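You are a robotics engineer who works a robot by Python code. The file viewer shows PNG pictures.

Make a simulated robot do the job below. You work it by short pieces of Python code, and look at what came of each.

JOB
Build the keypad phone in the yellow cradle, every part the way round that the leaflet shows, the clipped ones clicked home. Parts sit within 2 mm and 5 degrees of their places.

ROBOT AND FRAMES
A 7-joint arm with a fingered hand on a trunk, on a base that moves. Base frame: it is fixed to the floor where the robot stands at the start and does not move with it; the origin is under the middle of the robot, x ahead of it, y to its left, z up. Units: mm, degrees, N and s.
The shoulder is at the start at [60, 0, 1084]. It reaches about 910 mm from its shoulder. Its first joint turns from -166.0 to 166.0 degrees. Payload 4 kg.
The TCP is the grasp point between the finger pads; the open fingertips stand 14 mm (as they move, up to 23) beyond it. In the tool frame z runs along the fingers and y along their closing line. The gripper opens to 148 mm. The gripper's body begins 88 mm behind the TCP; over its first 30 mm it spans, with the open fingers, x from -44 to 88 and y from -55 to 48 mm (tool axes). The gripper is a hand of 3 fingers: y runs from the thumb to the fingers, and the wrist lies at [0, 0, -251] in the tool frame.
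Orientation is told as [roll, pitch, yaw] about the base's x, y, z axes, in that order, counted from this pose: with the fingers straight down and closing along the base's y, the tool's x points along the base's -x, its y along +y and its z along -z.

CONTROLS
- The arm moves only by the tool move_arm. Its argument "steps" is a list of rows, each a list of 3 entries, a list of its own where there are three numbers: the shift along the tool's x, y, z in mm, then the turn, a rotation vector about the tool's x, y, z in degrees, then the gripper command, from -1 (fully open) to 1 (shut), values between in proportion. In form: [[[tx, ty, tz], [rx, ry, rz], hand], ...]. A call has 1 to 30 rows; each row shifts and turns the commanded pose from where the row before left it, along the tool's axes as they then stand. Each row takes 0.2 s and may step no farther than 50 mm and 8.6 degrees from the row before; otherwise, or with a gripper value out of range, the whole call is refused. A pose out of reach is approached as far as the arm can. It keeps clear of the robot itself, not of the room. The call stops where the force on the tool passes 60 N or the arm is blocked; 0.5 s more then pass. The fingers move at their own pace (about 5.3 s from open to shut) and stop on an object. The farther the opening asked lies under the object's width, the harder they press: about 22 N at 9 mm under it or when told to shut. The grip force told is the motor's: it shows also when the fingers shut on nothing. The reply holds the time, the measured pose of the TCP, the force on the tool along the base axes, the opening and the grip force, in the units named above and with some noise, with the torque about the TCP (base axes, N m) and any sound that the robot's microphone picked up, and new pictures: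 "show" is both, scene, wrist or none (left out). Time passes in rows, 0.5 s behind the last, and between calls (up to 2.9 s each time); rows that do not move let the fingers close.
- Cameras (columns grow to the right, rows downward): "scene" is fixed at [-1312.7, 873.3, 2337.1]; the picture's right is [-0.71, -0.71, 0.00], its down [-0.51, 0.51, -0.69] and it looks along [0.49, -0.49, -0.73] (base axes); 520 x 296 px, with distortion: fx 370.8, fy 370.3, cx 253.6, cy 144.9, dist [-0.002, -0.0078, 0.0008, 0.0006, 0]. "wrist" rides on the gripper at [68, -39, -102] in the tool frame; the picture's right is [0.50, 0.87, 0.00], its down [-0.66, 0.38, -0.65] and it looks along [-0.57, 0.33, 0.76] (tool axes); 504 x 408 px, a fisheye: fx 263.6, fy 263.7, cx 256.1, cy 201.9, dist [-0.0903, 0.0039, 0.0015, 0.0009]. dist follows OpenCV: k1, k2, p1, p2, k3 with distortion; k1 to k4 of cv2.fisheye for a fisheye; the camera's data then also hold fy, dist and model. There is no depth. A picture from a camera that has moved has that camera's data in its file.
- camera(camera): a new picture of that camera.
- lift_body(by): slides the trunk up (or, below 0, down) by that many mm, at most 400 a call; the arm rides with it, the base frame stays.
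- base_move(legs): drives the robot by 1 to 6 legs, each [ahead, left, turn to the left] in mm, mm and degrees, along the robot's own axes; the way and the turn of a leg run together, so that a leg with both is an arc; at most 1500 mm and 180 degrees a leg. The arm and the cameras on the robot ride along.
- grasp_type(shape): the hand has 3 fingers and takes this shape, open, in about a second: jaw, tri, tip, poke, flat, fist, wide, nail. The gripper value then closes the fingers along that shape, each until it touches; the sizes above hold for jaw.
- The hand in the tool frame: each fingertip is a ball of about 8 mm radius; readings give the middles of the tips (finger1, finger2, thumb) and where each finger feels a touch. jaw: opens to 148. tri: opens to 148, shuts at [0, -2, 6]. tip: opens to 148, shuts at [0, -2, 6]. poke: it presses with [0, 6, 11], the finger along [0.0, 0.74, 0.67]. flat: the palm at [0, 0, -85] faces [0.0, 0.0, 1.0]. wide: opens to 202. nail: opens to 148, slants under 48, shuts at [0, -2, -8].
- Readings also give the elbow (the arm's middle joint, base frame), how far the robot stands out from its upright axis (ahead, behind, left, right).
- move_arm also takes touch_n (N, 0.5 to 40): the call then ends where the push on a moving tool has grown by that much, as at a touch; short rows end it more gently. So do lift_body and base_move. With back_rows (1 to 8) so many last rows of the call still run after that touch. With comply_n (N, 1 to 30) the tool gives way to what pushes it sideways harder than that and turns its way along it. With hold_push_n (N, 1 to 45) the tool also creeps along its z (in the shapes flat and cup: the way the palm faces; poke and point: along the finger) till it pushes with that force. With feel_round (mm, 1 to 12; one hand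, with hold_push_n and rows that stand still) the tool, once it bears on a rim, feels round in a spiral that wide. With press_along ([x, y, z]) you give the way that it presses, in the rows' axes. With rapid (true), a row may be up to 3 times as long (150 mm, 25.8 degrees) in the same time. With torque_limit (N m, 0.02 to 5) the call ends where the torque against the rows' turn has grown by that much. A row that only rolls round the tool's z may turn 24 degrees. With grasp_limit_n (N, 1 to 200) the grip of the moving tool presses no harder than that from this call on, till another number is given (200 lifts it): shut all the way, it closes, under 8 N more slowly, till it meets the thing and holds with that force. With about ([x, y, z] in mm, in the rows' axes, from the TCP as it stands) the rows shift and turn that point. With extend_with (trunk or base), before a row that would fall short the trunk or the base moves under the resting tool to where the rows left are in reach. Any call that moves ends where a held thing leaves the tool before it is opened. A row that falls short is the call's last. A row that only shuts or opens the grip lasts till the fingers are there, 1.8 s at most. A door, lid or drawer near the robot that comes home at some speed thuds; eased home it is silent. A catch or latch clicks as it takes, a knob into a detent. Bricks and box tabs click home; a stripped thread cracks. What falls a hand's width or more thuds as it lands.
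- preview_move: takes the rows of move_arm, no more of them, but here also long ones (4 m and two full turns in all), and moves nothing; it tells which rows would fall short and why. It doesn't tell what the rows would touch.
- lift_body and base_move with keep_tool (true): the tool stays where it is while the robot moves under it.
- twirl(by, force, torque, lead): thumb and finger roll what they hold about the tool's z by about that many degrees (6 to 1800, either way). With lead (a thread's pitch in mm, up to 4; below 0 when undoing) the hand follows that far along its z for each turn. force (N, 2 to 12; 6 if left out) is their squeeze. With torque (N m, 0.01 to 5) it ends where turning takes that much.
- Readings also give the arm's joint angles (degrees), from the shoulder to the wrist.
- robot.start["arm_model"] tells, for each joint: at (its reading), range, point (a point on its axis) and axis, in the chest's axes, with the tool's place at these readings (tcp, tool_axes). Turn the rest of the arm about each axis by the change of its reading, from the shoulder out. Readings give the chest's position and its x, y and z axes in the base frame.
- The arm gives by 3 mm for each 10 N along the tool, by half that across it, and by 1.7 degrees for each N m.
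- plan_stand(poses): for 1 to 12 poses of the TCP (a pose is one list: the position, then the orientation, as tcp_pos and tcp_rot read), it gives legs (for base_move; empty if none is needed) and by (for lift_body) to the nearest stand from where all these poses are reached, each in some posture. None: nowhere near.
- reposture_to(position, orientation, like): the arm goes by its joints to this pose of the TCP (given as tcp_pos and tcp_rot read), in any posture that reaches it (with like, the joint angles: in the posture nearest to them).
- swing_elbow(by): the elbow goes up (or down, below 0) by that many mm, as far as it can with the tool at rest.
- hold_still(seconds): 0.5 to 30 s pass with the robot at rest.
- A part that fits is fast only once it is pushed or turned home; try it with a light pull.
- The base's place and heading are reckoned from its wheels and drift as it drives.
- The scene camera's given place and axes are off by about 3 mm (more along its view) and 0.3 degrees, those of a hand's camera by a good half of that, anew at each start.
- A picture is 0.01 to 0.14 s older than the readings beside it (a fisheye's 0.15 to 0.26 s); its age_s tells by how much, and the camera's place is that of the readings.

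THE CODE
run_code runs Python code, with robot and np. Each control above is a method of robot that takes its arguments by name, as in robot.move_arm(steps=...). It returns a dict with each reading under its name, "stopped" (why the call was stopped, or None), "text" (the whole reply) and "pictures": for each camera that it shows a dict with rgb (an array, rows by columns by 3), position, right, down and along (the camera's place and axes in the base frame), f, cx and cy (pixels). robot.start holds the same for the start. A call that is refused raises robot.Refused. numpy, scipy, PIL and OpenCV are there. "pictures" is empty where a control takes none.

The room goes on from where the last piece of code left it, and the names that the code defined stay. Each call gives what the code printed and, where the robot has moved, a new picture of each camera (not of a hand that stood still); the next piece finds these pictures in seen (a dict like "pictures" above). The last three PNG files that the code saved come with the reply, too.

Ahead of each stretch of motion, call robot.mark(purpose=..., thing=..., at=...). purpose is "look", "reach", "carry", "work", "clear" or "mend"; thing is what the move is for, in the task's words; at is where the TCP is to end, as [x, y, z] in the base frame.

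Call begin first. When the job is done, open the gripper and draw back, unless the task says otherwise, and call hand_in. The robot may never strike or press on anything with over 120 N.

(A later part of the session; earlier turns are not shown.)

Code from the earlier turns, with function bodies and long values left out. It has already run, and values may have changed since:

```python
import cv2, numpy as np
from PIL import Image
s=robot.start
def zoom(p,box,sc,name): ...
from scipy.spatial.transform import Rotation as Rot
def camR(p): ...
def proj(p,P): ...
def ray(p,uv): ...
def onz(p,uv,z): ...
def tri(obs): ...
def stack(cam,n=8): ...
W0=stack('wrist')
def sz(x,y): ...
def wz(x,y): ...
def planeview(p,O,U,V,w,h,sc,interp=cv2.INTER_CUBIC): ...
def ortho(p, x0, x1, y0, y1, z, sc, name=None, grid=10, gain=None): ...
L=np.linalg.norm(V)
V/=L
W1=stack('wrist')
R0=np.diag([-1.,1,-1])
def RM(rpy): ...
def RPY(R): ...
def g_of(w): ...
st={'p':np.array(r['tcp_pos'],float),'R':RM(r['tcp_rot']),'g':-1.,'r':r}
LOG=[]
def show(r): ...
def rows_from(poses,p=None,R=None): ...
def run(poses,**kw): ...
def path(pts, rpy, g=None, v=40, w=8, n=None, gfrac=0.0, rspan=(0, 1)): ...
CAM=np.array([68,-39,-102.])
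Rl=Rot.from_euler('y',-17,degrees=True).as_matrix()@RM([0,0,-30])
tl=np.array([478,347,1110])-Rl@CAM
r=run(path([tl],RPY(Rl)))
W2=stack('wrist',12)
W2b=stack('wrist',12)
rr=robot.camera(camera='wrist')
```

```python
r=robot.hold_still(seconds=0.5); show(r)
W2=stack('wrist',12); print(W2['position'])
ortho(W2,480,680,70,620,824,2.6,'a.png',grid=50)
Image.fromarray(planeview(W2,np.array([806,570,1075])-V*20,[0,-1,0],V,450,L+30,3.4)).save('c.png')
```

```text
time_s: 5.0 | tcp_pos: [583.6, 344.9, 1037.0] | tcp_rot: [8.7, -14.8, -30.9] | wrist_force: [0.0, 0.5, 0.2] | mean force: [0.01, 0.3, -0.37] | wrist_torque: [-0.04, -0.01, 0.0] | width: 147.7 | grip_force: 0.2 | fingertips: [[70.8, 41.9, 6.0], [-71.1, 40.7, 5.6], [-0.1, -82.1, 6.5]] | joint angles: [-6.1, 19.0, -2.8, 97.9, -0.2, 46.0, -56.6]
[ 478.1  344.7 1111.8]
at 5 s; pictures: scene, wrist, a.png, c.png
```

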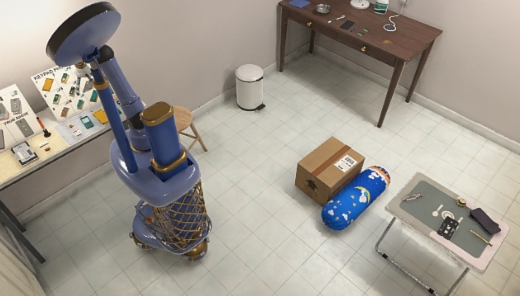

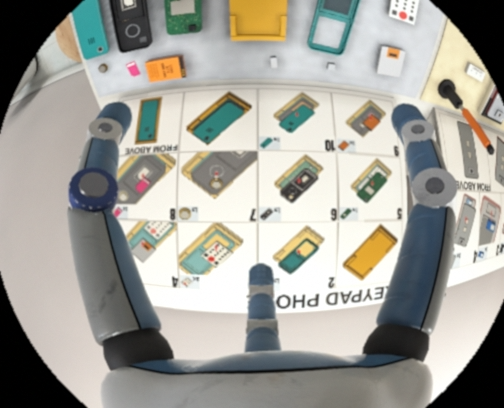

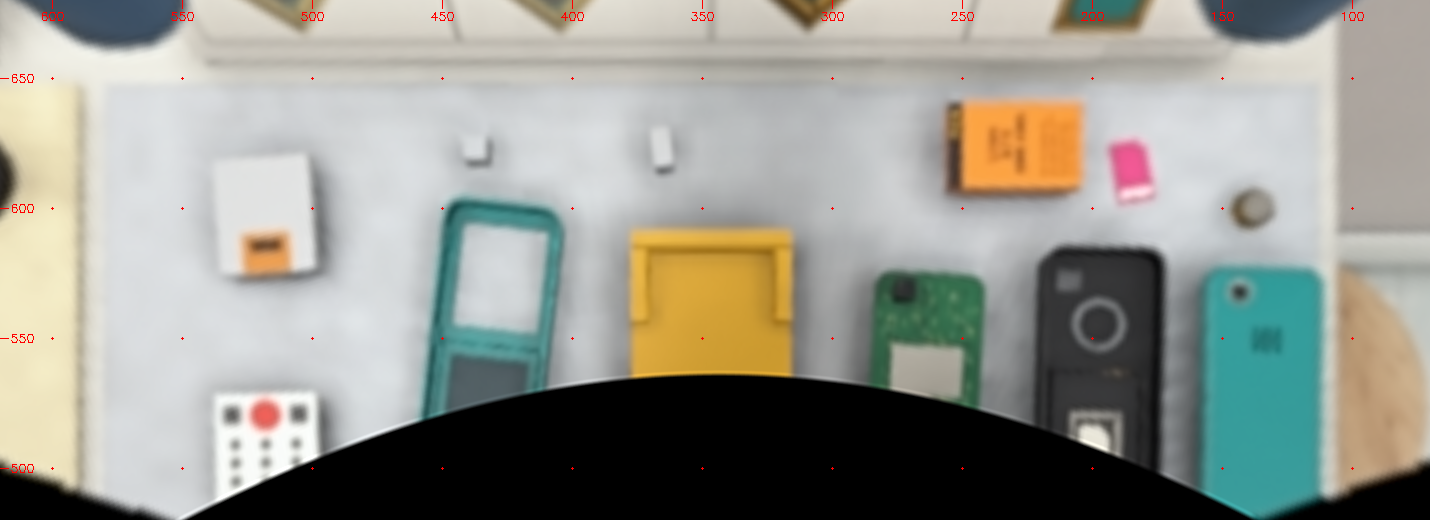

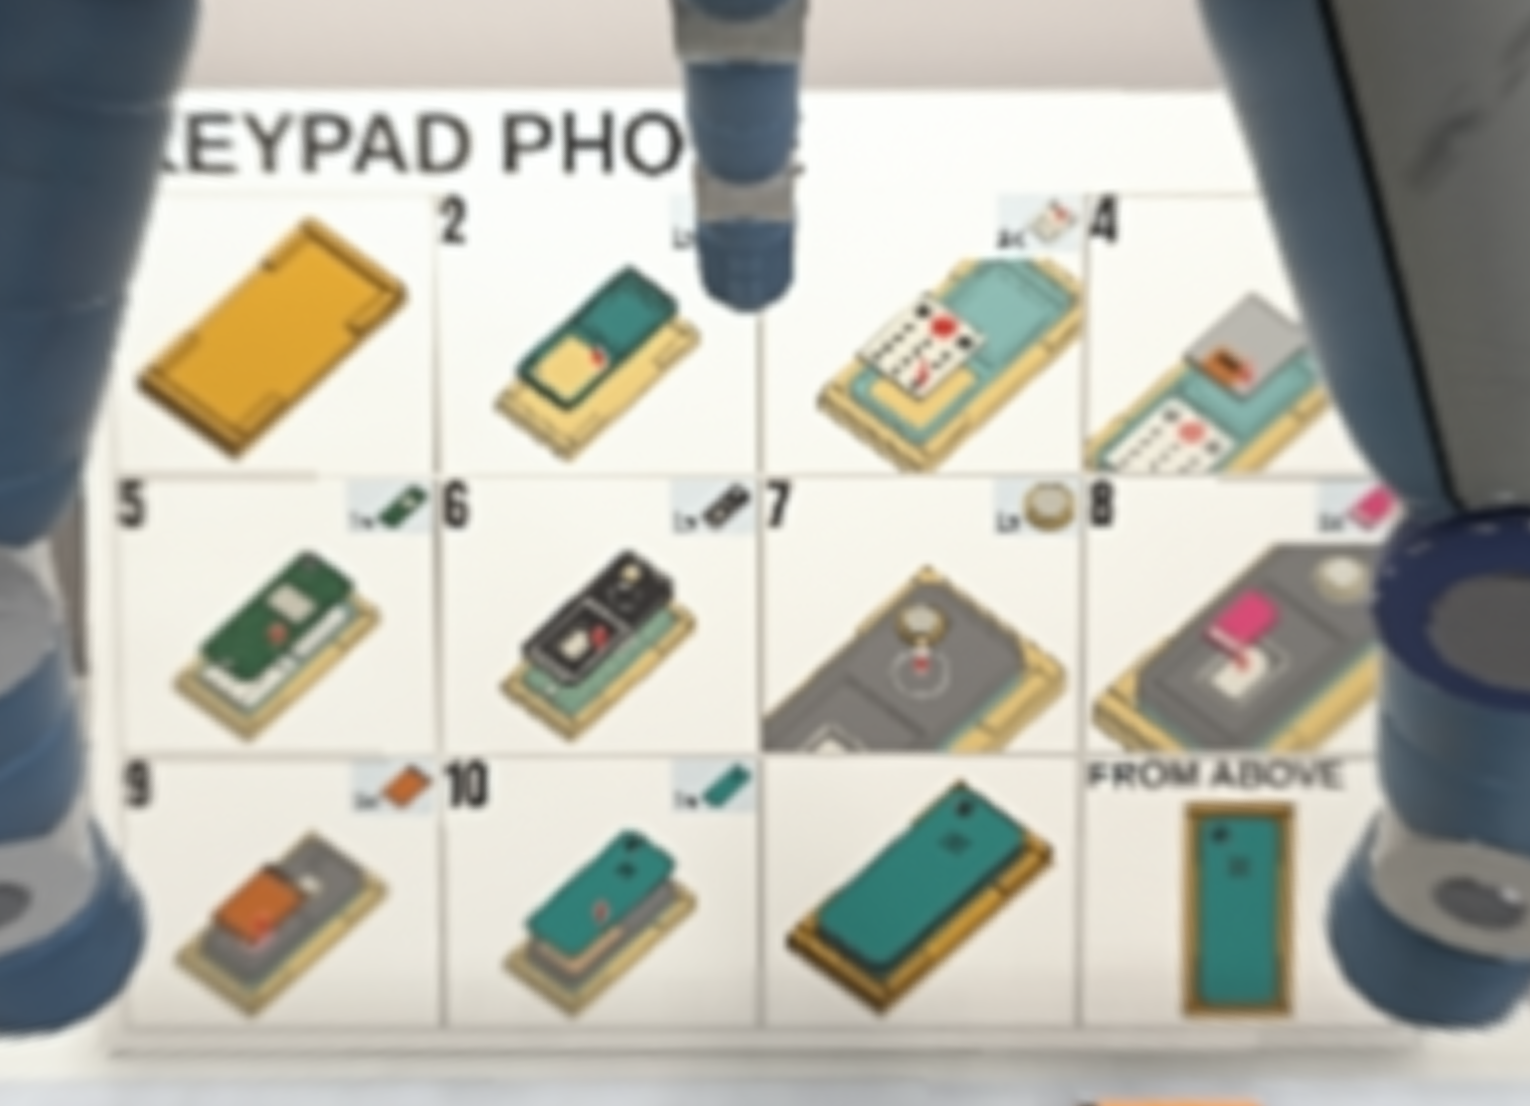

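```python
VIEWS={'W0':W0,'W1':W1,'W2':W2}
def still(poses,n=2): return poses+[poses[-1]]*n
def snap(name,n=10):
    p=stack('wrist',n); p['r']={k:v for k,v in st['r'].items() if k!='pictures'}; p['cmd']=(st['p'].copy(),st['R'].copy()); VIEWS[name]=p; return p
robot.mark(purpose="reach",thing="front shell",at=[548,445,875])
r=run(still(path([[548,445,960],[548,445,875]],[0,0,-6.3],g=g_of(84),v=28),3))
W3=snap('W3')
ortho(W3,440,660,290,560,822,5,'a.png',grid=20)
zoom(W3,(100,40,420,280),4,'b.png')
```

```text
time_s: 7.4 | tcp_pos: [548.2, 444.1, 873.4] | tcp_rot: [-0.2, -0.1, -6.4] | wrist_force: [0.0, 0.6, -0.1] | mean force: [0.1, -0.01, 0.14] | wrist_torque: [0.02, 0.03, -0.01] | width: 83.5 | grip_force: 0.1 | fingertips: [[42.5, 25.4, 6.2], [-43.7, 24.7, 5.9], [0.1, -49.3, 5.9]] | joint angles: [-11.5, 39.9, 4.7, 93.4, -4.3, 46.9, -65.9] | joints allow a turn about the tool's z of: [280.0, -140.0]
at 7 s; pictures: scene, wrist, a.png, b.png
```

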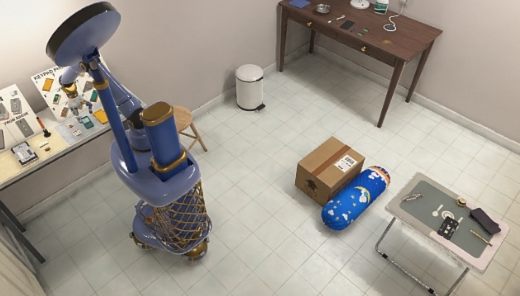

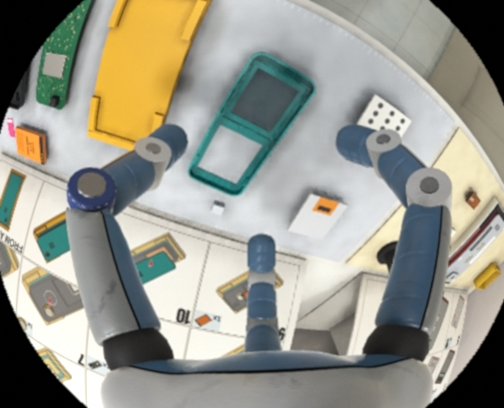

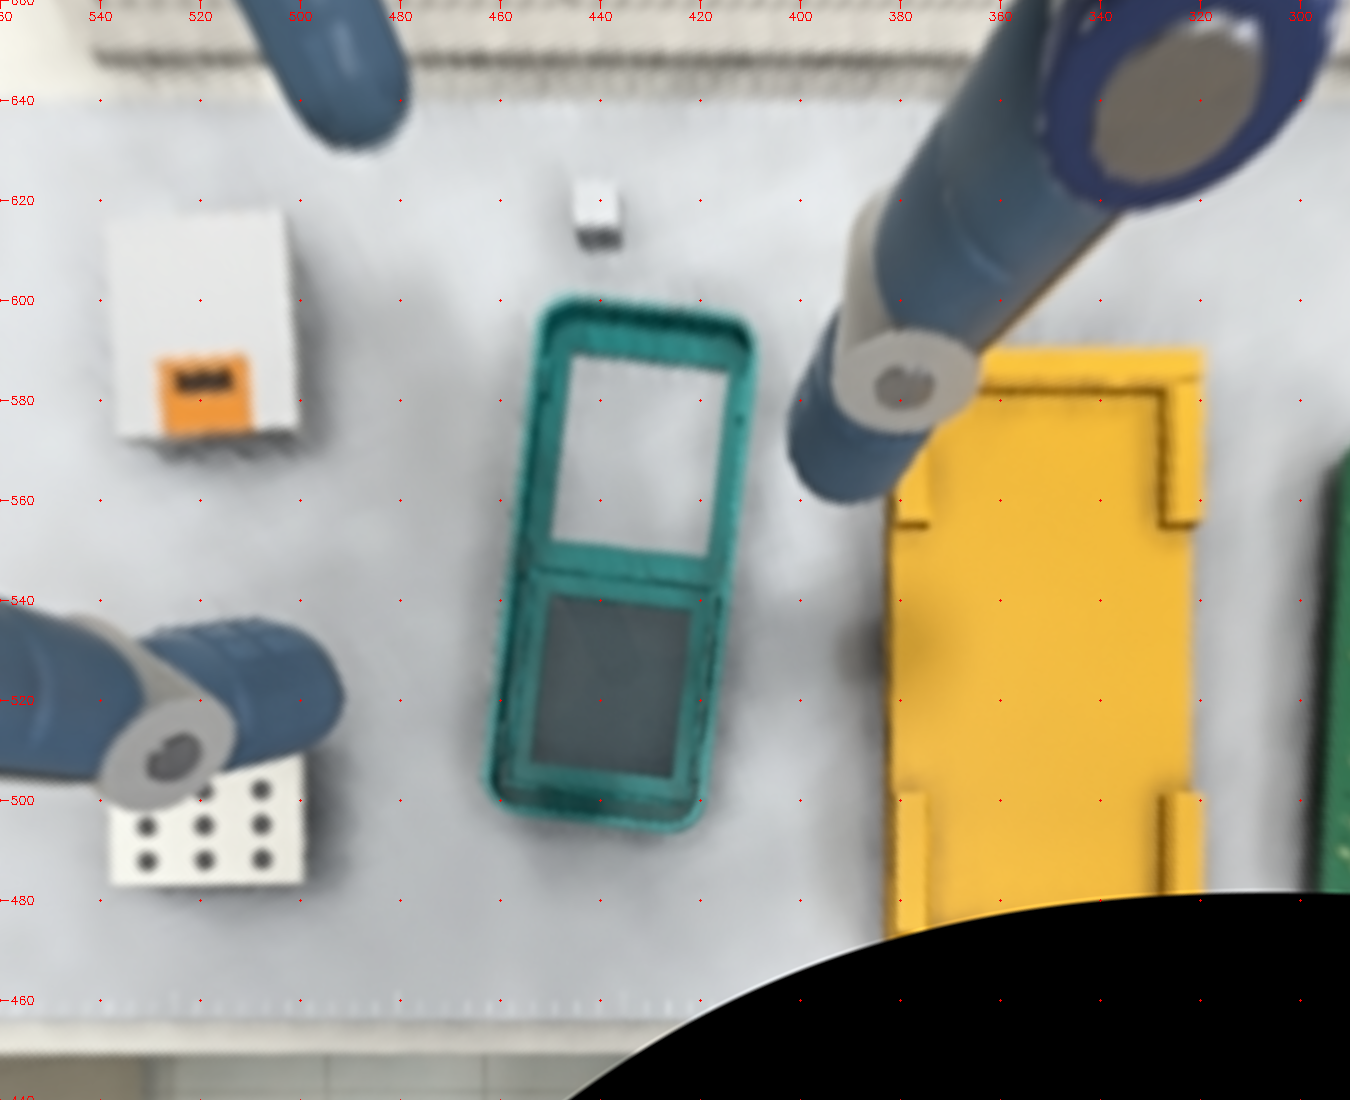

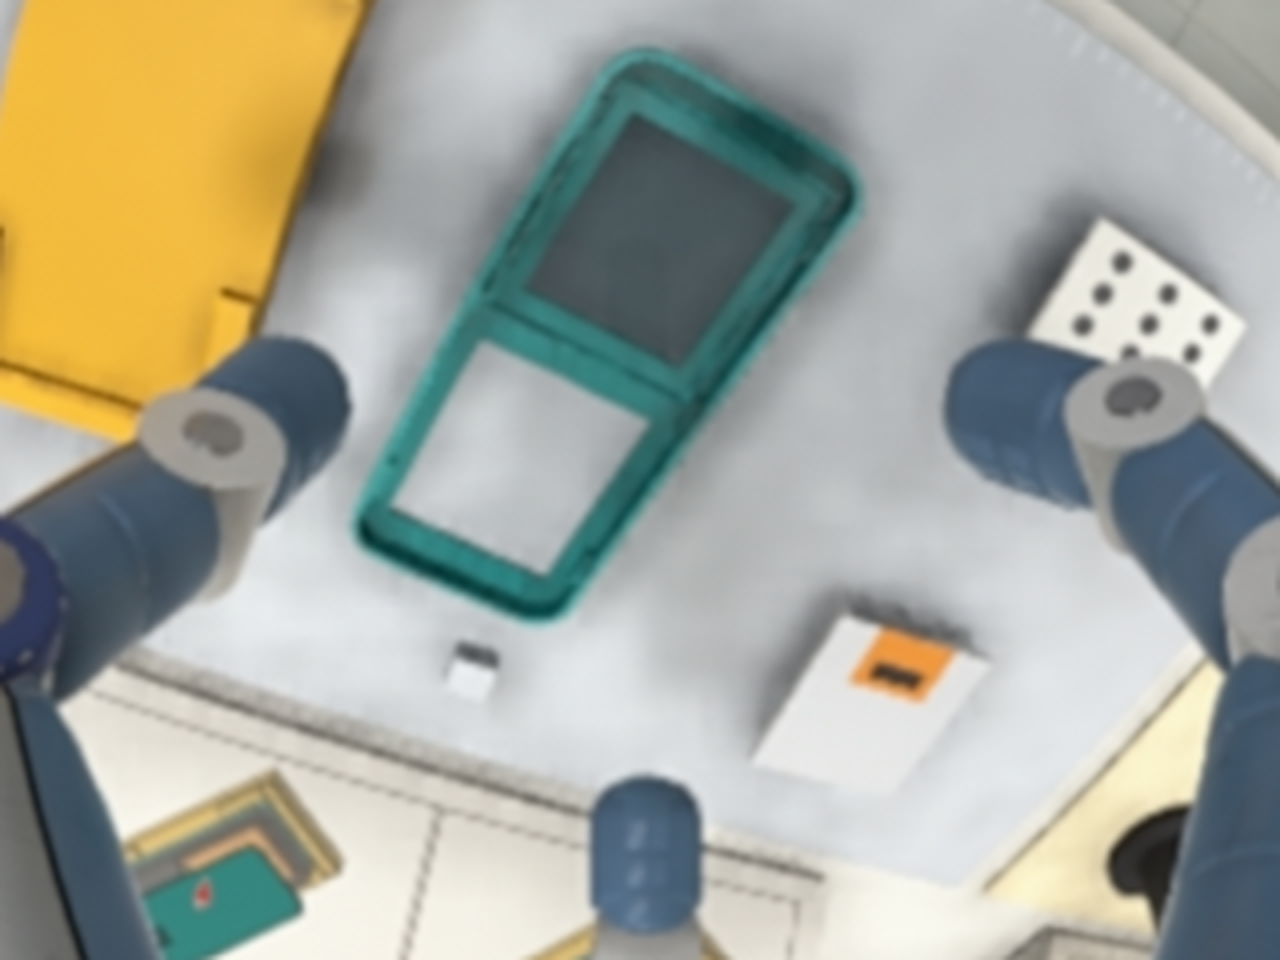

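```python
for k in ('W3',):
    p=VIEWS[k]; Rt=RM(p['r']['tcp_rot']); print(Rt.T@(p['position']-p['r']['tcp_pos'])); print(np.array2string(camR(p)@Rt,precision=4))
Rt=RM(s['tcp_rot']); print(Rt.T@(W0['position']-s['tcp_pos'])); print(np.array2string(camR(W0)@Rt,precision=4))
def o1(p,u,v): return proj(p,[680-(v+.5)/2.6,620-(u+.5)/2.6,824])
def o3(p,u,v): return proj(p,[660-(v+.5)/5,560-(u+.5)/5,822])
pk={'orange':[(263,271),(266,253),(205,396)],'cube':[(473,168),(476,147),(596,204)],'crFR':[(790,245),(792,229),(1203,350)],'open':[(497,301),(500,277),(640,455)],'win':[(482,428),None,(611,687)],'dot':[(265,517),None,(204,861)]}
for n,(a,b,c) in pk.items():
    ob=[(W1,o1(W1,*a))]+([(W2,o1(W2,*b))] if b else [])+[(W3,o3(W3,*c))]
    print(n,tri(ob))
p=W3; Rt=RM(p['r']['tcp_rot'])
im=cv2.resize(p['rgb'],None,fx=3,fy=3,interpolation=cv2.INTER_CUBIC)
for t in p['r']['fingertips']:
    C=p['r']['tcp_pos']+Rt@np.array(t); d=C-p['position']; D=np.linalg.norm(d); d/=D
    a=np.cross(d,[0,0,1]); a/=np.linalg.norm(a); b=np.cross(d,a)
    for th in np.linspace(0,6.28,40):
        uv=(proj(p,C+8*(a*np.cos(th)+b*np.sin(th)))+.5)*3-.5; cv2.circle(im,(int(round(uv[0])),int(round(uv[1]))),1,(255,0,0),-1)
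Image.fromarray(im[200:1000,200:1400]).save('b.png')
import os; print(os.cpu_count())
```

```text
[  66.6   -39.24 -102.28]
[[ 0.5009  0.8655 -0.0032]
 [-0.6558  0.3772 -0.654 ]
 [-0.5649  0.3297  0.7565]]
[  65.95  -39.62 -102.12]
[[ 0.5018  0.8649 -0.0005]
 [-0.6551  0.3796 -0.6533]
 [-0.5649  0.3282  0.7572]]
orange (array([586.51, 525.28, 810.88]), [array([-0.2,  1.1]), array([ 0.1, -0.4]), array([-0.2, -1.8])])
cube (array([631.23, 442.52, 806.45]), [array([-0.2,  1.2]), array([ 0.2, -0.5]), array([-0.3, -2. ])])
crFR (array([595.21, 314.38, 812.95]), [array([-0.6,  0.8]), array([ 0.2, -0.6]), array([ 0.6, -1.2])])
open (array([581.61, 434.47, 798.19]), [array([0. , 0.9]), array([-0.3, -0.2]), array([ 0.2, -1.6])])
win (array([531.98, 442.18, 789.76]), [array([0.4, 0.2]), array([-0.9, -0.3])])
dot (array([487.38, 524.67, 811.4 ]), [array([0.3, 0.9]), array([-0.9, -2.2])])
2
at 7 s; pictures: b.png
```

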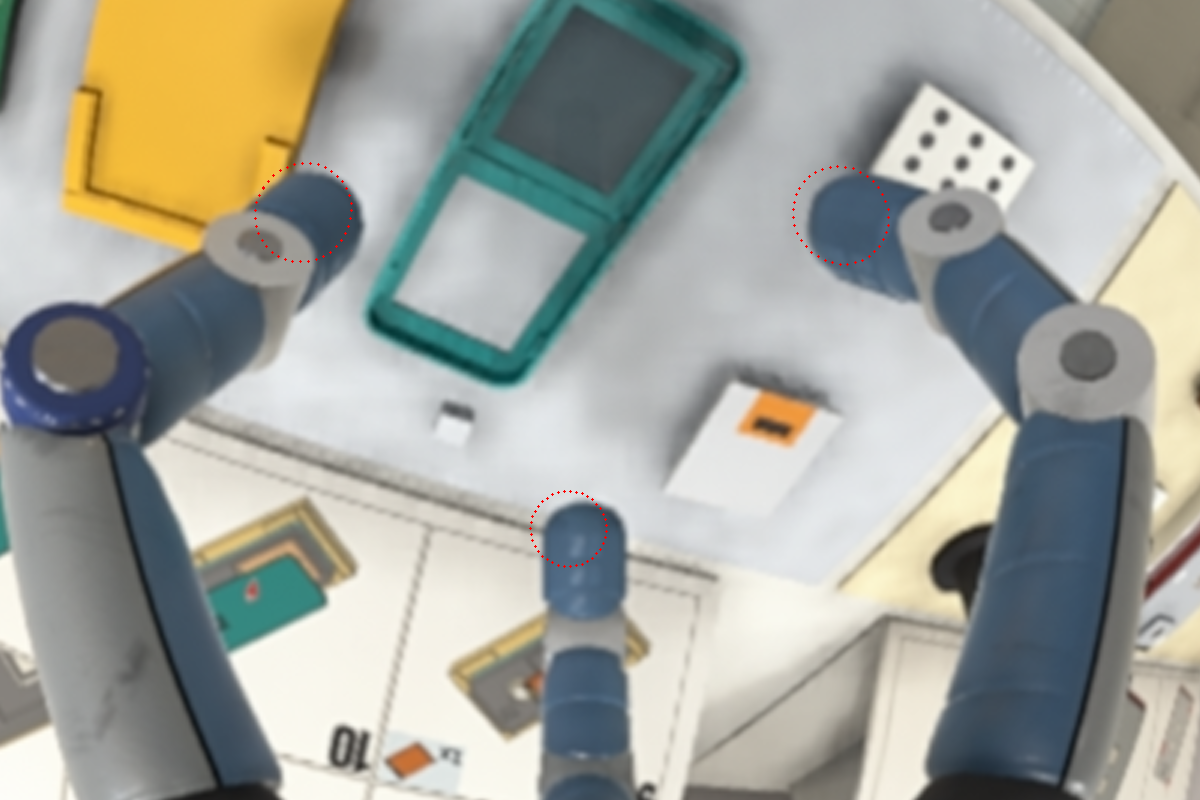

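```python
ortho(W3,440,680,220,580,806,4,'a.png',grid=20)
ortho(W2,480,680,90,370,808,5,'b.png',grid=20)
ortho(W1,430,680,80,620,806,2.8,'c.png',grid=20)
```

```text
at 7 s; pictures: a.png, b.png, c.png
```

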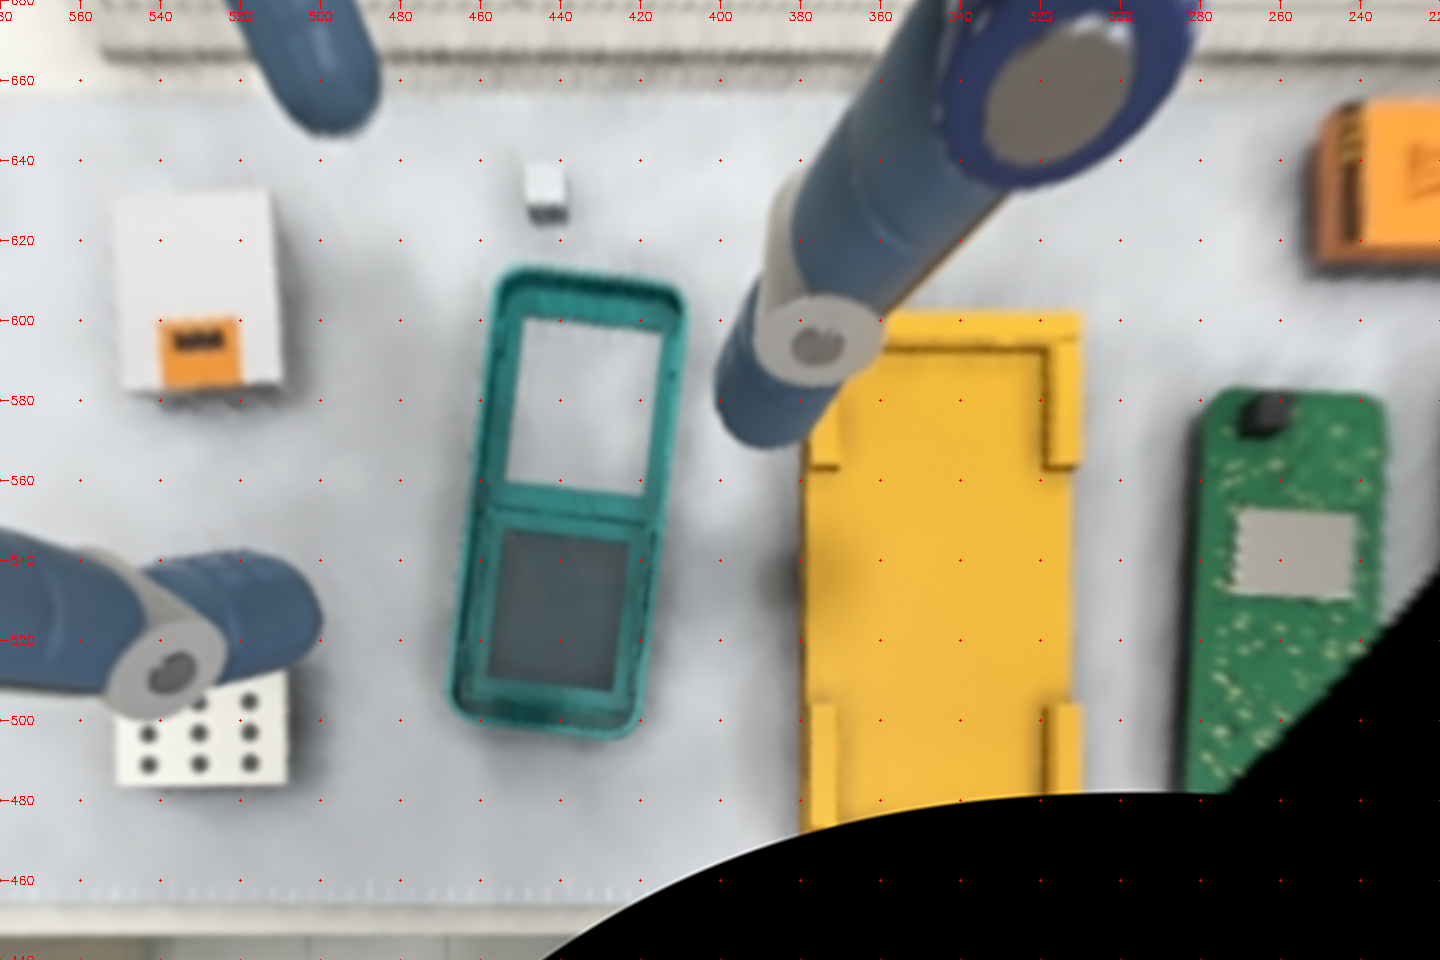

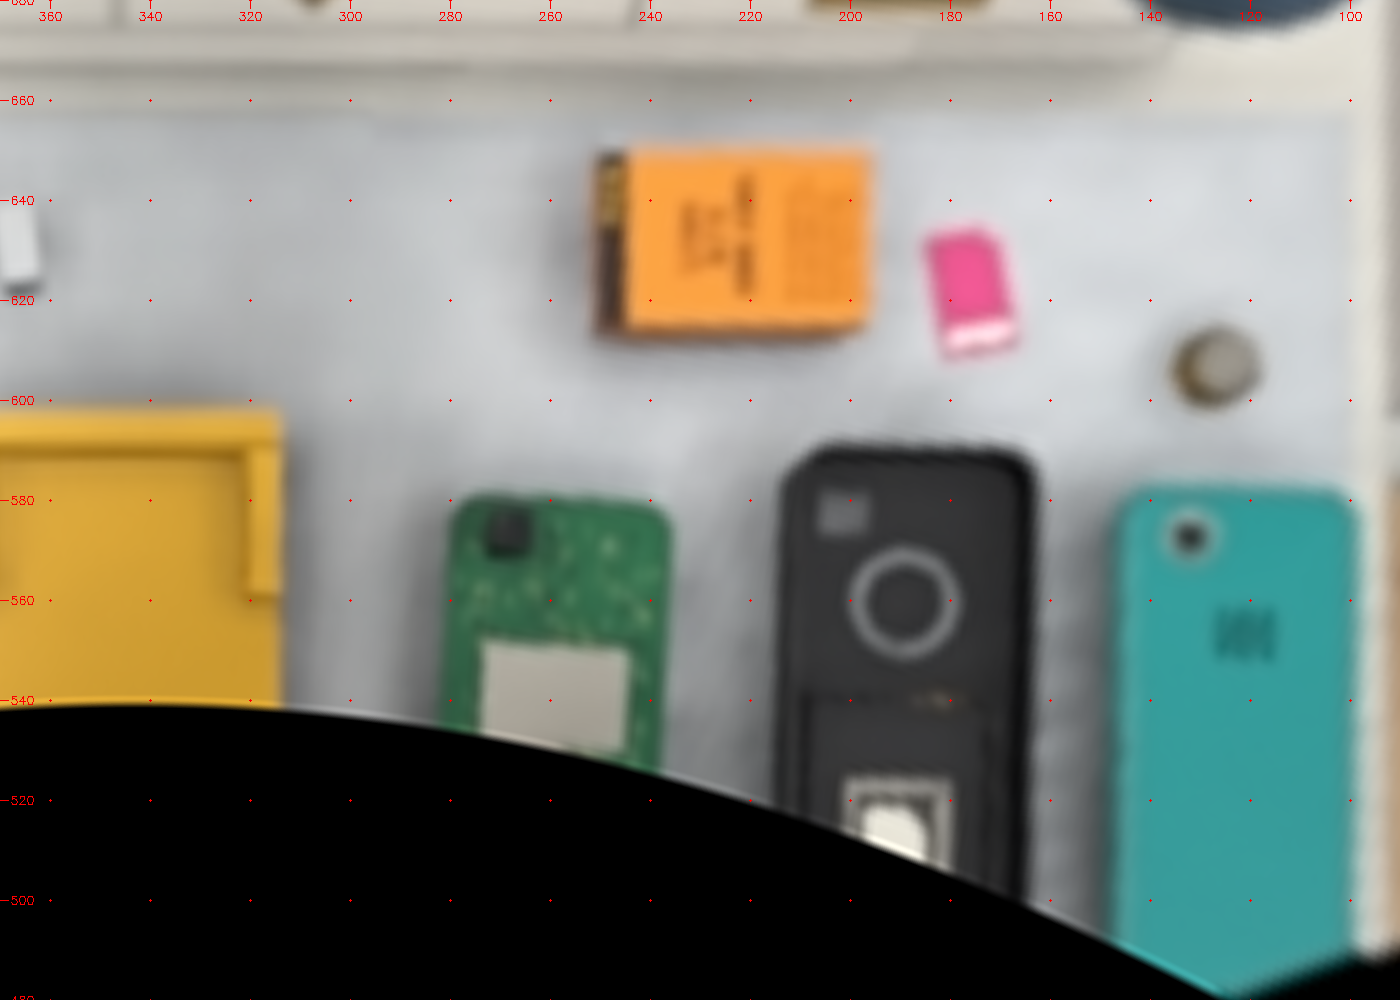

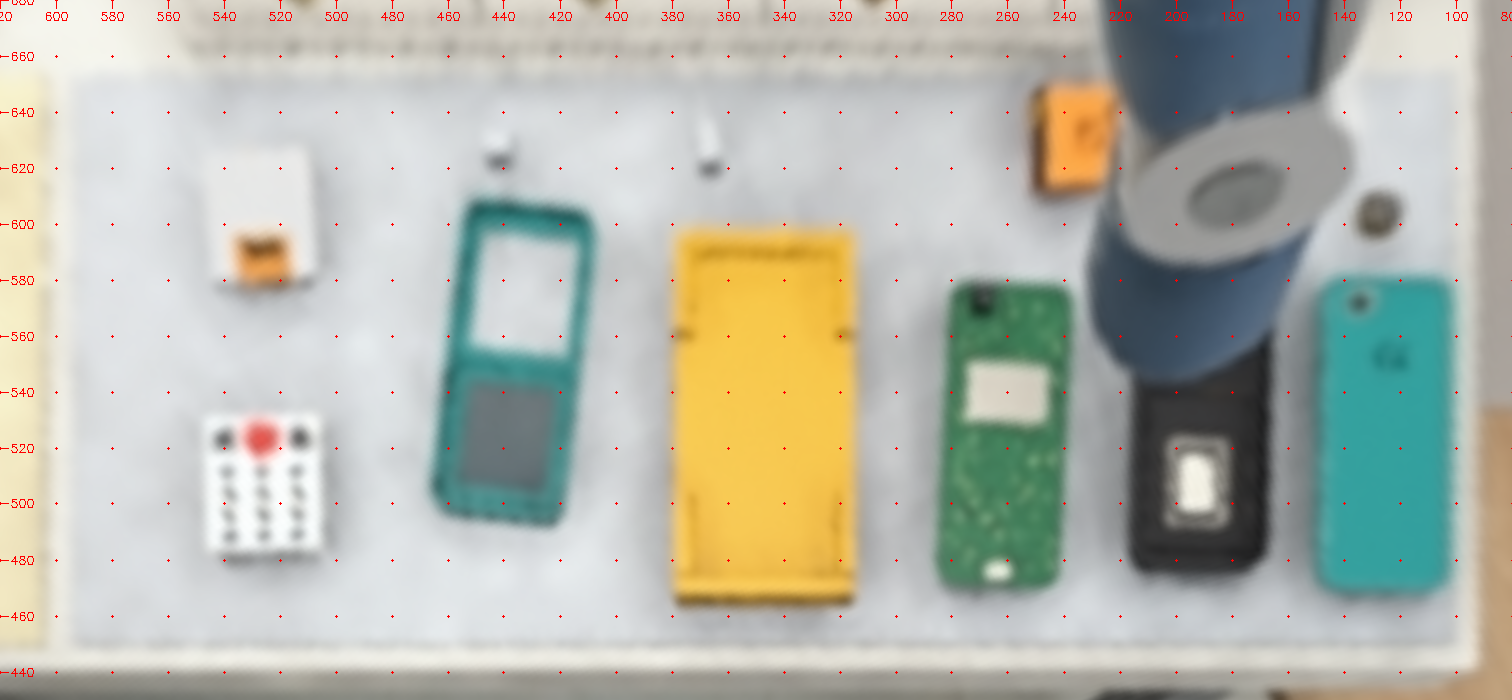

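```python
from scipy.ndimage import map_coordinates, gaussian_filter1d
PAR={}; PRI={}
def par(n,v,sg=5.): PAR[n]=float(v); PRI[n]=(float(v),sg)
def pars(o,**kw):
    for k,v in kw.items(): par(o+'.'+k,*(v if isinstance(v,tuple) else (v,)))
def rv(v): return Rot.from_rotvec(np.asarray(v,float),degrees=True).as_matrix()
HC0=np.array([66.3,-39.4,-102.2]); HR0=Rot.from_matrix(np.array([[0.5013,0.8652,-0.0018],[-0.6555,0.3784,-0.6537],[-0.5649,0.329,0.7568]]).T).as_matrix()
pars('he',x=(0,2),y=(0,2),z=(0,2),a=(0,.3),b=(0,.3),c=(0,.3),f=(0,.5),cx=(0,.7),cy=(0,.7),k=(0,.002),bias=(0,.2),rad=(8.3,.4))
def g6(P,o): return np.array([P[o+'.'+k] for k in 'xyzabc'])
def addview(k,sp=.6,sz_=.6,sa=.12,sy=.12):
    p=VIEWS[k]; Rc=Rot.from_matrix(camR(p).T).as_matrix(); Rt=Rc@HR0.T; t=p['position']-Rt@HC0
    if 'r' in p:
        Rt=Rot.from_matrix([Rt,RM(p['r']['tcp_rot'])]).mean().as_matrix(); t=(t+np.array(p['r']['tcp_pos']))/2
    p['T0']=(t,Rt); pars(k,x=(0,sp),y=(0,sp),z=(0,sz_),a=(0,sa),b=(0,sa),c=(0,sy))
    p['tips']=np.array(p['r']['fingertips'] if 'r' in p else s['fingertips'])
    m=np.zeros((408,504),np.uint8); cv2.circle(m,(256,202),253,1,-1); m[:4]=0; m[:,:4]=0; m[:,-4:]=0; m[345:]=0
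    c=cam(PAR,k); t,Rt=tcp(PAR,k); p['m0']=m.copy()
    for tp,kn,bs,ra in zip(p['tips'],[(429,188),(261,330),(92,190)],[(398,345),(263,360),(136,345)],[23,18,23]):
        u=tuple(int(a) for a in proj(c,t+Rt@tp)); cv2.line(m,u,kn,0,2*ra+4); cv2.line(m,kn,bs,0,2*ra+22)
    p['mask']=m
def tcp(P,k):
    t,R=VIEWS[k]['T0']; d=g6(P,k); return t+d[:3],rv(d[3:])@R
def cam(P,k):
    t,R=tcp(P,k); h=g6(P,'he'); Rc=R@HR0@rv(h[3:]); p=VIEWS[k]
    return dict(position=t+R@(HC0+h[:3]),right=Rc[:,0],down=Rc[:,1],along=Rc[:,2],f=263.6+P['he.f'],fy=263.7+P['he.f'],cx=256.1+P['he.cx'],cy=201.9+P['he.cy'],dist=np.array([-0.0903+P['he.k'],0.0039,0.0015,0.0009]),model='fisheye',f32=p['f32'],rgb=p['rgb'])
def pose(P,o): d=g6(P,o); return d[:3],rv([0,0,d[5]])@rv([d[3],d[4],0])
def setpose(o,x,y,z,yaw,tilt=.01,sz_=5): pars(o,x=x,y=y,z=(z,sz_),a=(0,tilt),b=(0,tilt),c=yaw)
CH={'R':(1,0,0),'G':(0,1,0),'B':(0,0,1),'L':(1/3,1/3,1/3),'GR':(-1,1,0),'RB':(1,0,-1),'RG':(1,-1,0)}
def rect(c,x,y,L,W,z0,z1,mode,ch,pol,mg=2,n=(8,5),sides='FNLR',wt=1):
    # pol +1: brighter outside. returns points, tangents, outward normals, meta
    out=[]
    for sd,nr,h,ln,nn in(('F',(1,0),L/2,W,n[1]),('N',(-1,0),L/2,W,n[1]),('L',(0,1),W/2,L,n[0]),('R',(0,-1),W/2,L,n[0])):
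        if sd not in sides: continue
        nr=np.array(nr+(0,),float); tg=np.array([-nr[1],nr[0],0]); m=np.array([x,y,0])+nr*h
        front=(c-m)@nr>0
        m[2]=z1 if mode=='top' else ((z0 if front else z1) if mode=='sil' else (z1 if front else z0))
        t=((np.arange(nn)+.5)/nn-.5)*(ln-2*mg)
        out.append((m+t[:,None]*tg,np.tile(tg*(ln-2*mg)/nn/2,(nn,1)),np.tile(nr,(nn,1)),[(ch,pol,wt)]*nn))
    return out
def circ(c,x,y,r,z0,z1,mode,ch,pol,n=10,wt=1,arc=(0,360)):
    a=np.radians(arc[0]+(np.arange(n)+.5)/n*(arc[1]-arc[0])); nr=np.c_[np.cos(a),np.sin(a),0*a]; m=np.array([x,y,0])+r*nr
    front=((c-m)*nr).sum(1)>0
    m[:,2]=z1 if mode=='top' else (np.where(front,z0,z1) if mode=='sil' else np.where(front,z1,z0))
    return [(m,np.c_[-nr[:,1],nr[:,0],0*a]*r*.12,nr,[(ch,pol,wt)]*n)]
class G:
    def __init__(s,P,o): s.P=P; s.o=o
    def __getattr__(s,k): return s.P[s.o+'.'+k]
M={}
pars('mat',L=207,W=500); setpose('mat0',555,347,803,0,tilt=.05)
M['mat']=lambda q,c: rect(c,0,0,q.L,q.W,0,0,'top','RB',1,mg=10,n=(6,24),sides='FLR',wt=.4)
pars('sh',L=114,W=48,H=(7,2),ox=-25,oL=42,oW=35,t=(1.5,.7),wx=25,wL=38,wW=32,wz=(1.5,1)); setpose('sh0',553,438,802,174.3)
M['sh']=lambda q,c: rect(c,0,0,q.L,q.W,0,q.H,'sil','R',1,mg=9,n=(12,5))+rect(c,q.ox,0,q.oL,q.oW,0,q.t,'hole','R',-1,mg=3,n=(5,5))+rect(c,q.wx,0,q.wL,q.wW,0,q.wz,'top','GR',1,mg=3,n=(4,4),wt=.5)
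pars('cr',L=131,W=65,hb=(3,1.5),ht=(8,2),G=58,Li=116,Wi=50); setpose('cr0',532,346.5,802,0)
def m_cr(q,c):
    o=rect(c,0,0,q.L,q.W,0,q.ht,'sil','B',1,mg=4,n=(0,8),sides='FN')+rect(c,0,0,q.G,q.W,0,q.hb,'sil','B',1,mg=8,n=(6,0),sides='LR')
    for sg in(1,-1): o+=rect(c,sg*(q.L+q.G)/4,0,(q.L-q.G)/2,q.W,0,q.ht,'sil','B',1,mg=5,n=(4,0),sides='LR')
    return o
M['cr']=m_cr
pars('kp',L=50,W=41,rx=16,rr=5.8,dx=-19,dy=12.2,dp=7.6,dr=(2,.3)); setpose('kp0',507,526,811,1)
def m_kp(q,c):
    o=rect(c,0,0,q.L,q.W,0,0,'top','R',-1,mg=3,n=(6,5))+circ(c,q.rx,0,q.rr,0,0,'top','G',1,n=8)
    return o
M['kp']=m_kp
pars('dp',L=47,W=38,ox=-15.5,oL=16,oW=19,oz=(.3,.3)); setpose('dp0',602,526,811,3)
M['dp']=lambda q,c: rect(c,0,0,q.L,q.W,0,0,'top','R',-1,mg=3,n=(6,5),sides='FR',wt=.6)+rect(c,q.ox,0,q.oL,q.oW,0,q.oz,'top','B',1,mg=2,n=(3,3),sides='FLR')
pars('bd',L=109,W=44,t=(1.5,.7),sx=15,sy=0,sL=22,sW=29,sz=(3,1)); setpose('bd0',524,261,809,-2.5)
M['bd']=lambda q,c: rect(c,0,0,q.L,q.W,0,q.t,'sil','GR',-1,mg=9,n=(12,5),wt=.6)+rect(c,q.sx,q.sy,q.sL,q.sW,0,q.sz,'top','R',-1,mg=3,n=(4,4))
pars('fr',L=114,W=48,H=(7,2)); setpose('fr0',532,191,802,-1)
M['fr']=lambda q,c: rect(c,0,0,q.L,q.W,0,q.H,'sil','L',1,mg=10,n=(12,5))
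pars('cv',L=114,W=48,H=(3,2)); setpose('cv0',526,125,806,-.5)
M['cv']=lambda q,c: rect(c,0,0,q.L,q.W,0,q.H,'sil','GR',-1,mg=10,n=(12,5),wt=.6)
pars('bt',L=54,W=35,H=(6,2)); setpose('bt0',631,224,803,90)
M['bt']=lambda q,c: rect(c,0,0,q.L,q.W,0,q.H,'sil','B',1,mg=5,n=(6,4))
def epts(P,k,mo,po,cm=None):
    cm=cm or cam(P,k)
    if mo=='tips':
        t,R=tcp(P,k); A=[];T=[];N=[];me=[]
        for i,(tp,a0) in enumerate(zip(VIEWS[k]['tips'],VIEWS[k].get('tipang',(200,270,315)))):
            C=t+R@(tp+np.array([P['tip%d.%s'%(i,a)] for a in 'xyz'])); d=C-cm['position']; d/=np.linalg.norm(d)
            e1=cm['right']-d*(d@cm['right']); e1/=np.linalg.norm(e1); e2=np.cross(d,e1)
            a=np.radians(a0+np.linspace(-75,75,9)); nr=np.cos(a)[:,None]*e1+np.sin(a)[:,None]*e2
            A.append(C+P['he.rad']*nr); N.append(nr); T.append(np.cross(d,nr)*.8); me+=[('R',1,1)]*9
        return np.vstack(A),np.vstack(T),np.vstack(N),me
    t,R=pose(P,po)
    if po.startswith('h_'):
        tt,RR=tcp(P,k); RR=RR@R0; t,R=tt+RR@t,RR@R
    o=M[mo](G(P,mo.split('_')[0]),R.T@(cm['position']-t))
    return np.vstack([a[0] for a in o])@R.T+t,np.vstack([a[1] for a in o])@R.T,np.vstack([a[2] for a in o])@R.T,sum([a[3] for a in o],[])
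OBS={}; MEAS={}
def measure(k,mo,po,rng=3.,ming=4):
    cm=cam(PAR,k); A,T,N,me=epts(PAR,k,mo,po,cm); u=proj(cm,A); tg=proj(cm,A+T)-u; no=proj(cm,A+N*.5)-u
    n=np.c_[-tg[:,1],tg[:,0]]; n/=np.linalg.norm(n,axis=1)[:,None]; n*=np.sign((n*no).sum(1))[:,None]
    mask=VIEWS[k]['m0' if mo=='tips' else 'mask']; I=VIEWS[k]['f32']; d=np.arange(-rng-1,rng+1.01,.25); res=[]; chs={}
    for i in range(len(A)):
        ok=True
        for e in(-1,0,1):
            x,y=np.round(u[i]+e*tg[i]).astype(int)
            if not(0<=x<504 and 0<=y<408 and mask[y,x]): ok=False
        if not ok: continue
        ch,pol,wt=me[i]
        if ch not in chs: chs[ch]=(I@np.array(CH[ch])).astype(np.float32)
        g=(u[i]+np.linspace(-1,1,9)[:,None,None]*tg[i]+d[None,:,None]*n[i]).astype(np.float32)
        pr=cv2.remap(chs[ch],g[...,0],g[...,1],cv2.INTER_CUBIC).mean(0)
        gr=pol*gaussian_filter1d(pr,2,order=1,mode='nearest')*4
        j=4+np.argmax((gr*np.exp(-.5*(d/(1.5*rng))**2))[4:-4])
        while 1<j<len(d)-2 and max(gr[j-1],gr[j+1])>gr[j]: j+=1 if gr[j+1]>gr[j-1] else -1
        if j<4 or j>len(d)-5 or gr[j]<ming: continue
        off=d[j]+.25*.5*(gr[j-1]-gr[j+1])/(gr[j-1]-2*gr[j]+gr[j+1]-1e-9)
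        res.append([i,*(u[i]+off*n[i]),*n[i],wt*min(1,gr[j]/15),pol if ch in 'RGBL' and len(ch)==1 else 0])
    MEAS[k,mo,po]=np.array(res).reshape(-1,7)
class Track(dict):
    def __getitem__(s,k): s.used.add(k); return dict.__getitem__(s,k)
def resid(P,key):
    m=MEAS[key]; cm=cam(P,key[0]); A=epts(P,*key,cm)[0][m[:,0].astype(int)]
    return (((proj(cm,A)-m[:,1:3])*m[:,3:5]).sum(1)+P['he.bias']*m[:,6])*m[:,5]/.25
EXTRA=[]; SIG={}
def solve(keys,free=None,it=4):
    keys=[k for k in keys if len(MEAS[k])]; fs=[(lambda P,k=k:resid(P,k)) for k in keys]+EXTRA; deps=[]
    for f in fs:
        T=Track(PAR); T.used=set(); f(T); deps.append([n for n in T.used if free is None or n in free or n.split('.')[0] in free])
    names=sorted(set(sum(deps[:len(keys)],[]))); ix={n:i for i,n in enumerate(names)}; deps=[[n for n in d if n in ix] for d in deps]
    for _ in range(it):
        H=np.diag([1/PRI[n][1]**2 for n in names]); b=np.array([(PAR[n]-PRI[n][0])/PRI[n][1]**2 for n in names]); al=[]
        for a,(f,dp) in enumerate(zip(fs,deps)):
            if not dp: continue
            r0=np.atleast_1d(f(PAR)); J=[]
            for n in dp:
                v=PAR[n]; e=1e-4; PAR[n]=v+e; J.append((np.atleast_1d(f(PAR))-r0)/e); PAR[n]=v
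            J=np.array(J).T; w=1/(1+(r0/2)**2) if a<len(keys) else np.ones(len(r0)); ii=[ix[n] for n in dp]
            H[np.ix_(ii,ii)]+=J.T@(J*w[:,None]); b[ii]+=J.T@(w*r0); al.append(r0)
        dx=-np.linalg.solve(H,b)
        for n in names: PAR[n]+=dx[ix[n]]
    C=np.linalg.inv(H)
    for n in names: SIG[n]=C[ix[n],ix[n]]**.5
    al=np.concatenate(al); return len(al),round(float(np.median(np.abs(al))*.25),3)
def keysof(vs): return [(k,mo,po) for k in vs for mo,po in OBS[k]]
def fit(vs,free=None,rngs=(5,3,2),it=3):
    for rg in rngs:
        for key in keysof(vs): measure(*key,rng=rg)
        o=solve(keysof(vs),free,it)
    print('fit',o)
def pp(*os_):
    for o in os_: print(o,' '.join('%s=%.2f(%.2f)'%(n.split('.')[1],PAR[n],SIG.get(n,-1)) for n in PAR if n.split('.')[0]==o))
def overlay(k,name,box=(0,0,504,300),sc=3,extra=()):
    x0,y0,x1,y1=box; im=cv2.resize(VIEWS[k]['rgb'][y0:y1,x0:x1],None,fx=sc,fy=sc,interpolation=cv2.INTER_CUBIC); cm=cam(PAR,k)
    f=lambda u:(int(round((u[0]-x0+.5)*sc-.5)),int(round((u[1]-y0+.5)*sc-.5)))
    for mo,po in list(OBS.get(k,[]))+list(extra):
        for m in MEAS.get((k,mo,po),[]): cv2.circle(im,f(m[1:3]),2,(0,0,255),-1)
        for u in proj(cm,epts(PAR,k,mo,po)[0]): cv2.circle(im,f(u),1,(255,0,0),-1)
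    Image.fromarray(im).save(name)
for i in range(3): pars('tip%d'%i,x=(0,.3),y=(0,.3),z=(0,.3))
addview('W0',sp=4,sy=.4); addview('W1',sp=2.5,sa=.15,sy=.2); addview('W2'); addview('W3')
ALL=[(m,m+'0') for m in M]
for k in('W0','W1','W2'): OBS[k]=list(ALL)
OBS['W3']=[a for a in ALL if a[0] not in('fr','cv')]+[('tips','')]
OBS['W2']+=[('tips','')]; VIEWS['W2']['tipang']=(250,270,290)
PAR['he.x']=-1.5; PAR['he.y']=-1.5; PAR['he.z']=1
import time; t0=time.time()
fit(['W0','W1','W2','W3'],rngs=(5,4,3,2,2)); print(time.time()-t0)
pp('he','tip0','tip1','tip2','W0','W1','W2','W3',*sum([[m,m+'0'] for m in M],[]))
overlay('W3','a.png'); overlay('W2','b.png'); overlay('W1','c.png',(70,30,320,220),6)
```

```text
fit (1027, 0.082)
4.414543867111206
he x=0.77(0.33) y=-1.89(0.32) z=2.03(0.35) a=-0.05(0.12) b=-0.14(0.15) c=0.23(0.08) f=-0.27(0.42) cx=0.85(0.48) cy=0.17(0.47) k=0.00(0.00) bias=-0.26(0.03) rad=8.81(0.07)
tip0 x=0.40(0.22) y=0.32(0.22) z=0.00(0.25)
tip1 x=0.16(0.24) y=0.38(0.22) z=-0.33(0.25)
tip2 x=-0.56(0.23) y=-0.63(0.22) z=0.34(0.25)
W0 x=-0.37(1.16) y=-6.37(1.22) z=0.23(0.54) a=0.11(0.09) b=0.04(0.09) c=-0.17(0.10)
W1 x=0.93(0.88) y=1.71(0.82) z=0.44(0.49) a=0.09(0.10) b=-0.17(0.11) c=-0.04(0.09)
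W2 x=0.34(0.48) y=0.24(0.46) z=-0.75(0.39) a=0.09(0.08) b=0.05(0.10) c=0.01(0.08)
W3 x=-0.12(0.47) y=-0.05(0.45) z=-0.08(0.47) a=-0.00(0.08) b=-0.07(0.09) c=0.02(0.08)
mat L=205.24(4.49) W=498.84(1.81)
mat0 x=551.75(2.43) y=350.21(0.79) z=806.93(1.20) a=-0.04(0.05) b=0.01(0.05) c=-0.46(0.26)
sh L=112.08(0.40) W=47.64(0.19) H=6.57(0.30) ox=-26.83(0.15) oL=42.17(0.25) oW=34.96(0.17) t=2.13(0.38) wx=25.26(0.22) wL=37.78(0.28) wW=31.55(0.32) wz=1.99(0.51)
sh0 x=552.02(0.61) y=434.44(0.53) z=801.50(0.88) a=-0.00(0.01) b=0.00(0.01) c=173.15(0.14)
cr L=128.19(0.46) W=63.99(0.26) hb=7.75(0.44) ht=11.26(0.44) G=57.77(4.96) Li=116.00(-1.00) Wi=50.00(-1.00)
cr0 x=529.06(0.58) y=345.06(0.50) z=802.39(0.90) a=-0.00(0.01) b=0.00(0.01) c=-0.68(0.14)
kp L=47.18(0.29) W=40.01(0.23) rx=15.07(0.20) rr=6.03(0.13) dx=-19.00(-1.00) dy=12.20(-1.00) dp=7.60(-1.00) dr=2.00(-1.00)
kp0 x=507.10(0.63) y=521.61(0.70) z=811.95(0.94) a=0.00(0.01) b=-0.00(0.01) c=0.95(0.32)
dp L=46.24(4.17) W=37.34(0.54) ox=-15.05(2.80) oL=16.24(4.55) oW=19.17(0.21) oz=0.34(0.29)
dp0 x=601.03(2.19) y=522.28(0.78) z=811.64(1.00) a=0.00(0.01) b=0.00(0.01) c=3.74(0.54)
bd L=107.47(0.59) W=43.24(0.32) t=1.44(0.49) sx=14.13(0.27) sy=0.03(0.15) sL=20.23(0.18) sW=27.88(0.22) sz=2.45(0.33)
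bd0 x=523.54(0.66) y=260.16(0.59) z=808.00(0.89) a=0.00(0.01) b=-0.00(0.01) c=-3.48(0.24)
fr L=112.70(0.75) W=48.19(0.66) H=6.66(1.42)
fr0 x=529.58(0.71) y=191.63(0.70) z=807.46(1.22) a=0.00(0.01) b=-0.00(0.01) c=-1.53(0.19)
cv L=111.37(0.64) W=47.28(0.48) H=0.15(0.90)
cv0 x=523.16(0.82) y=125.17(0.84) z=808.63(1.06) a=0.00(0.01) b=0.00(0.01) c=-1.32(0.28)
bt L=50.05(0.38) W=32.34(0.41) H=12.50(0.49)
bt0 x=626.42(0.79) y=223.84(0.67) z=801.31(0.94) a=0.00(0.01) b=0.00(0.01) c=89.62(0.37)
at 7 s; pictures: a.png, b.png, c.png
```

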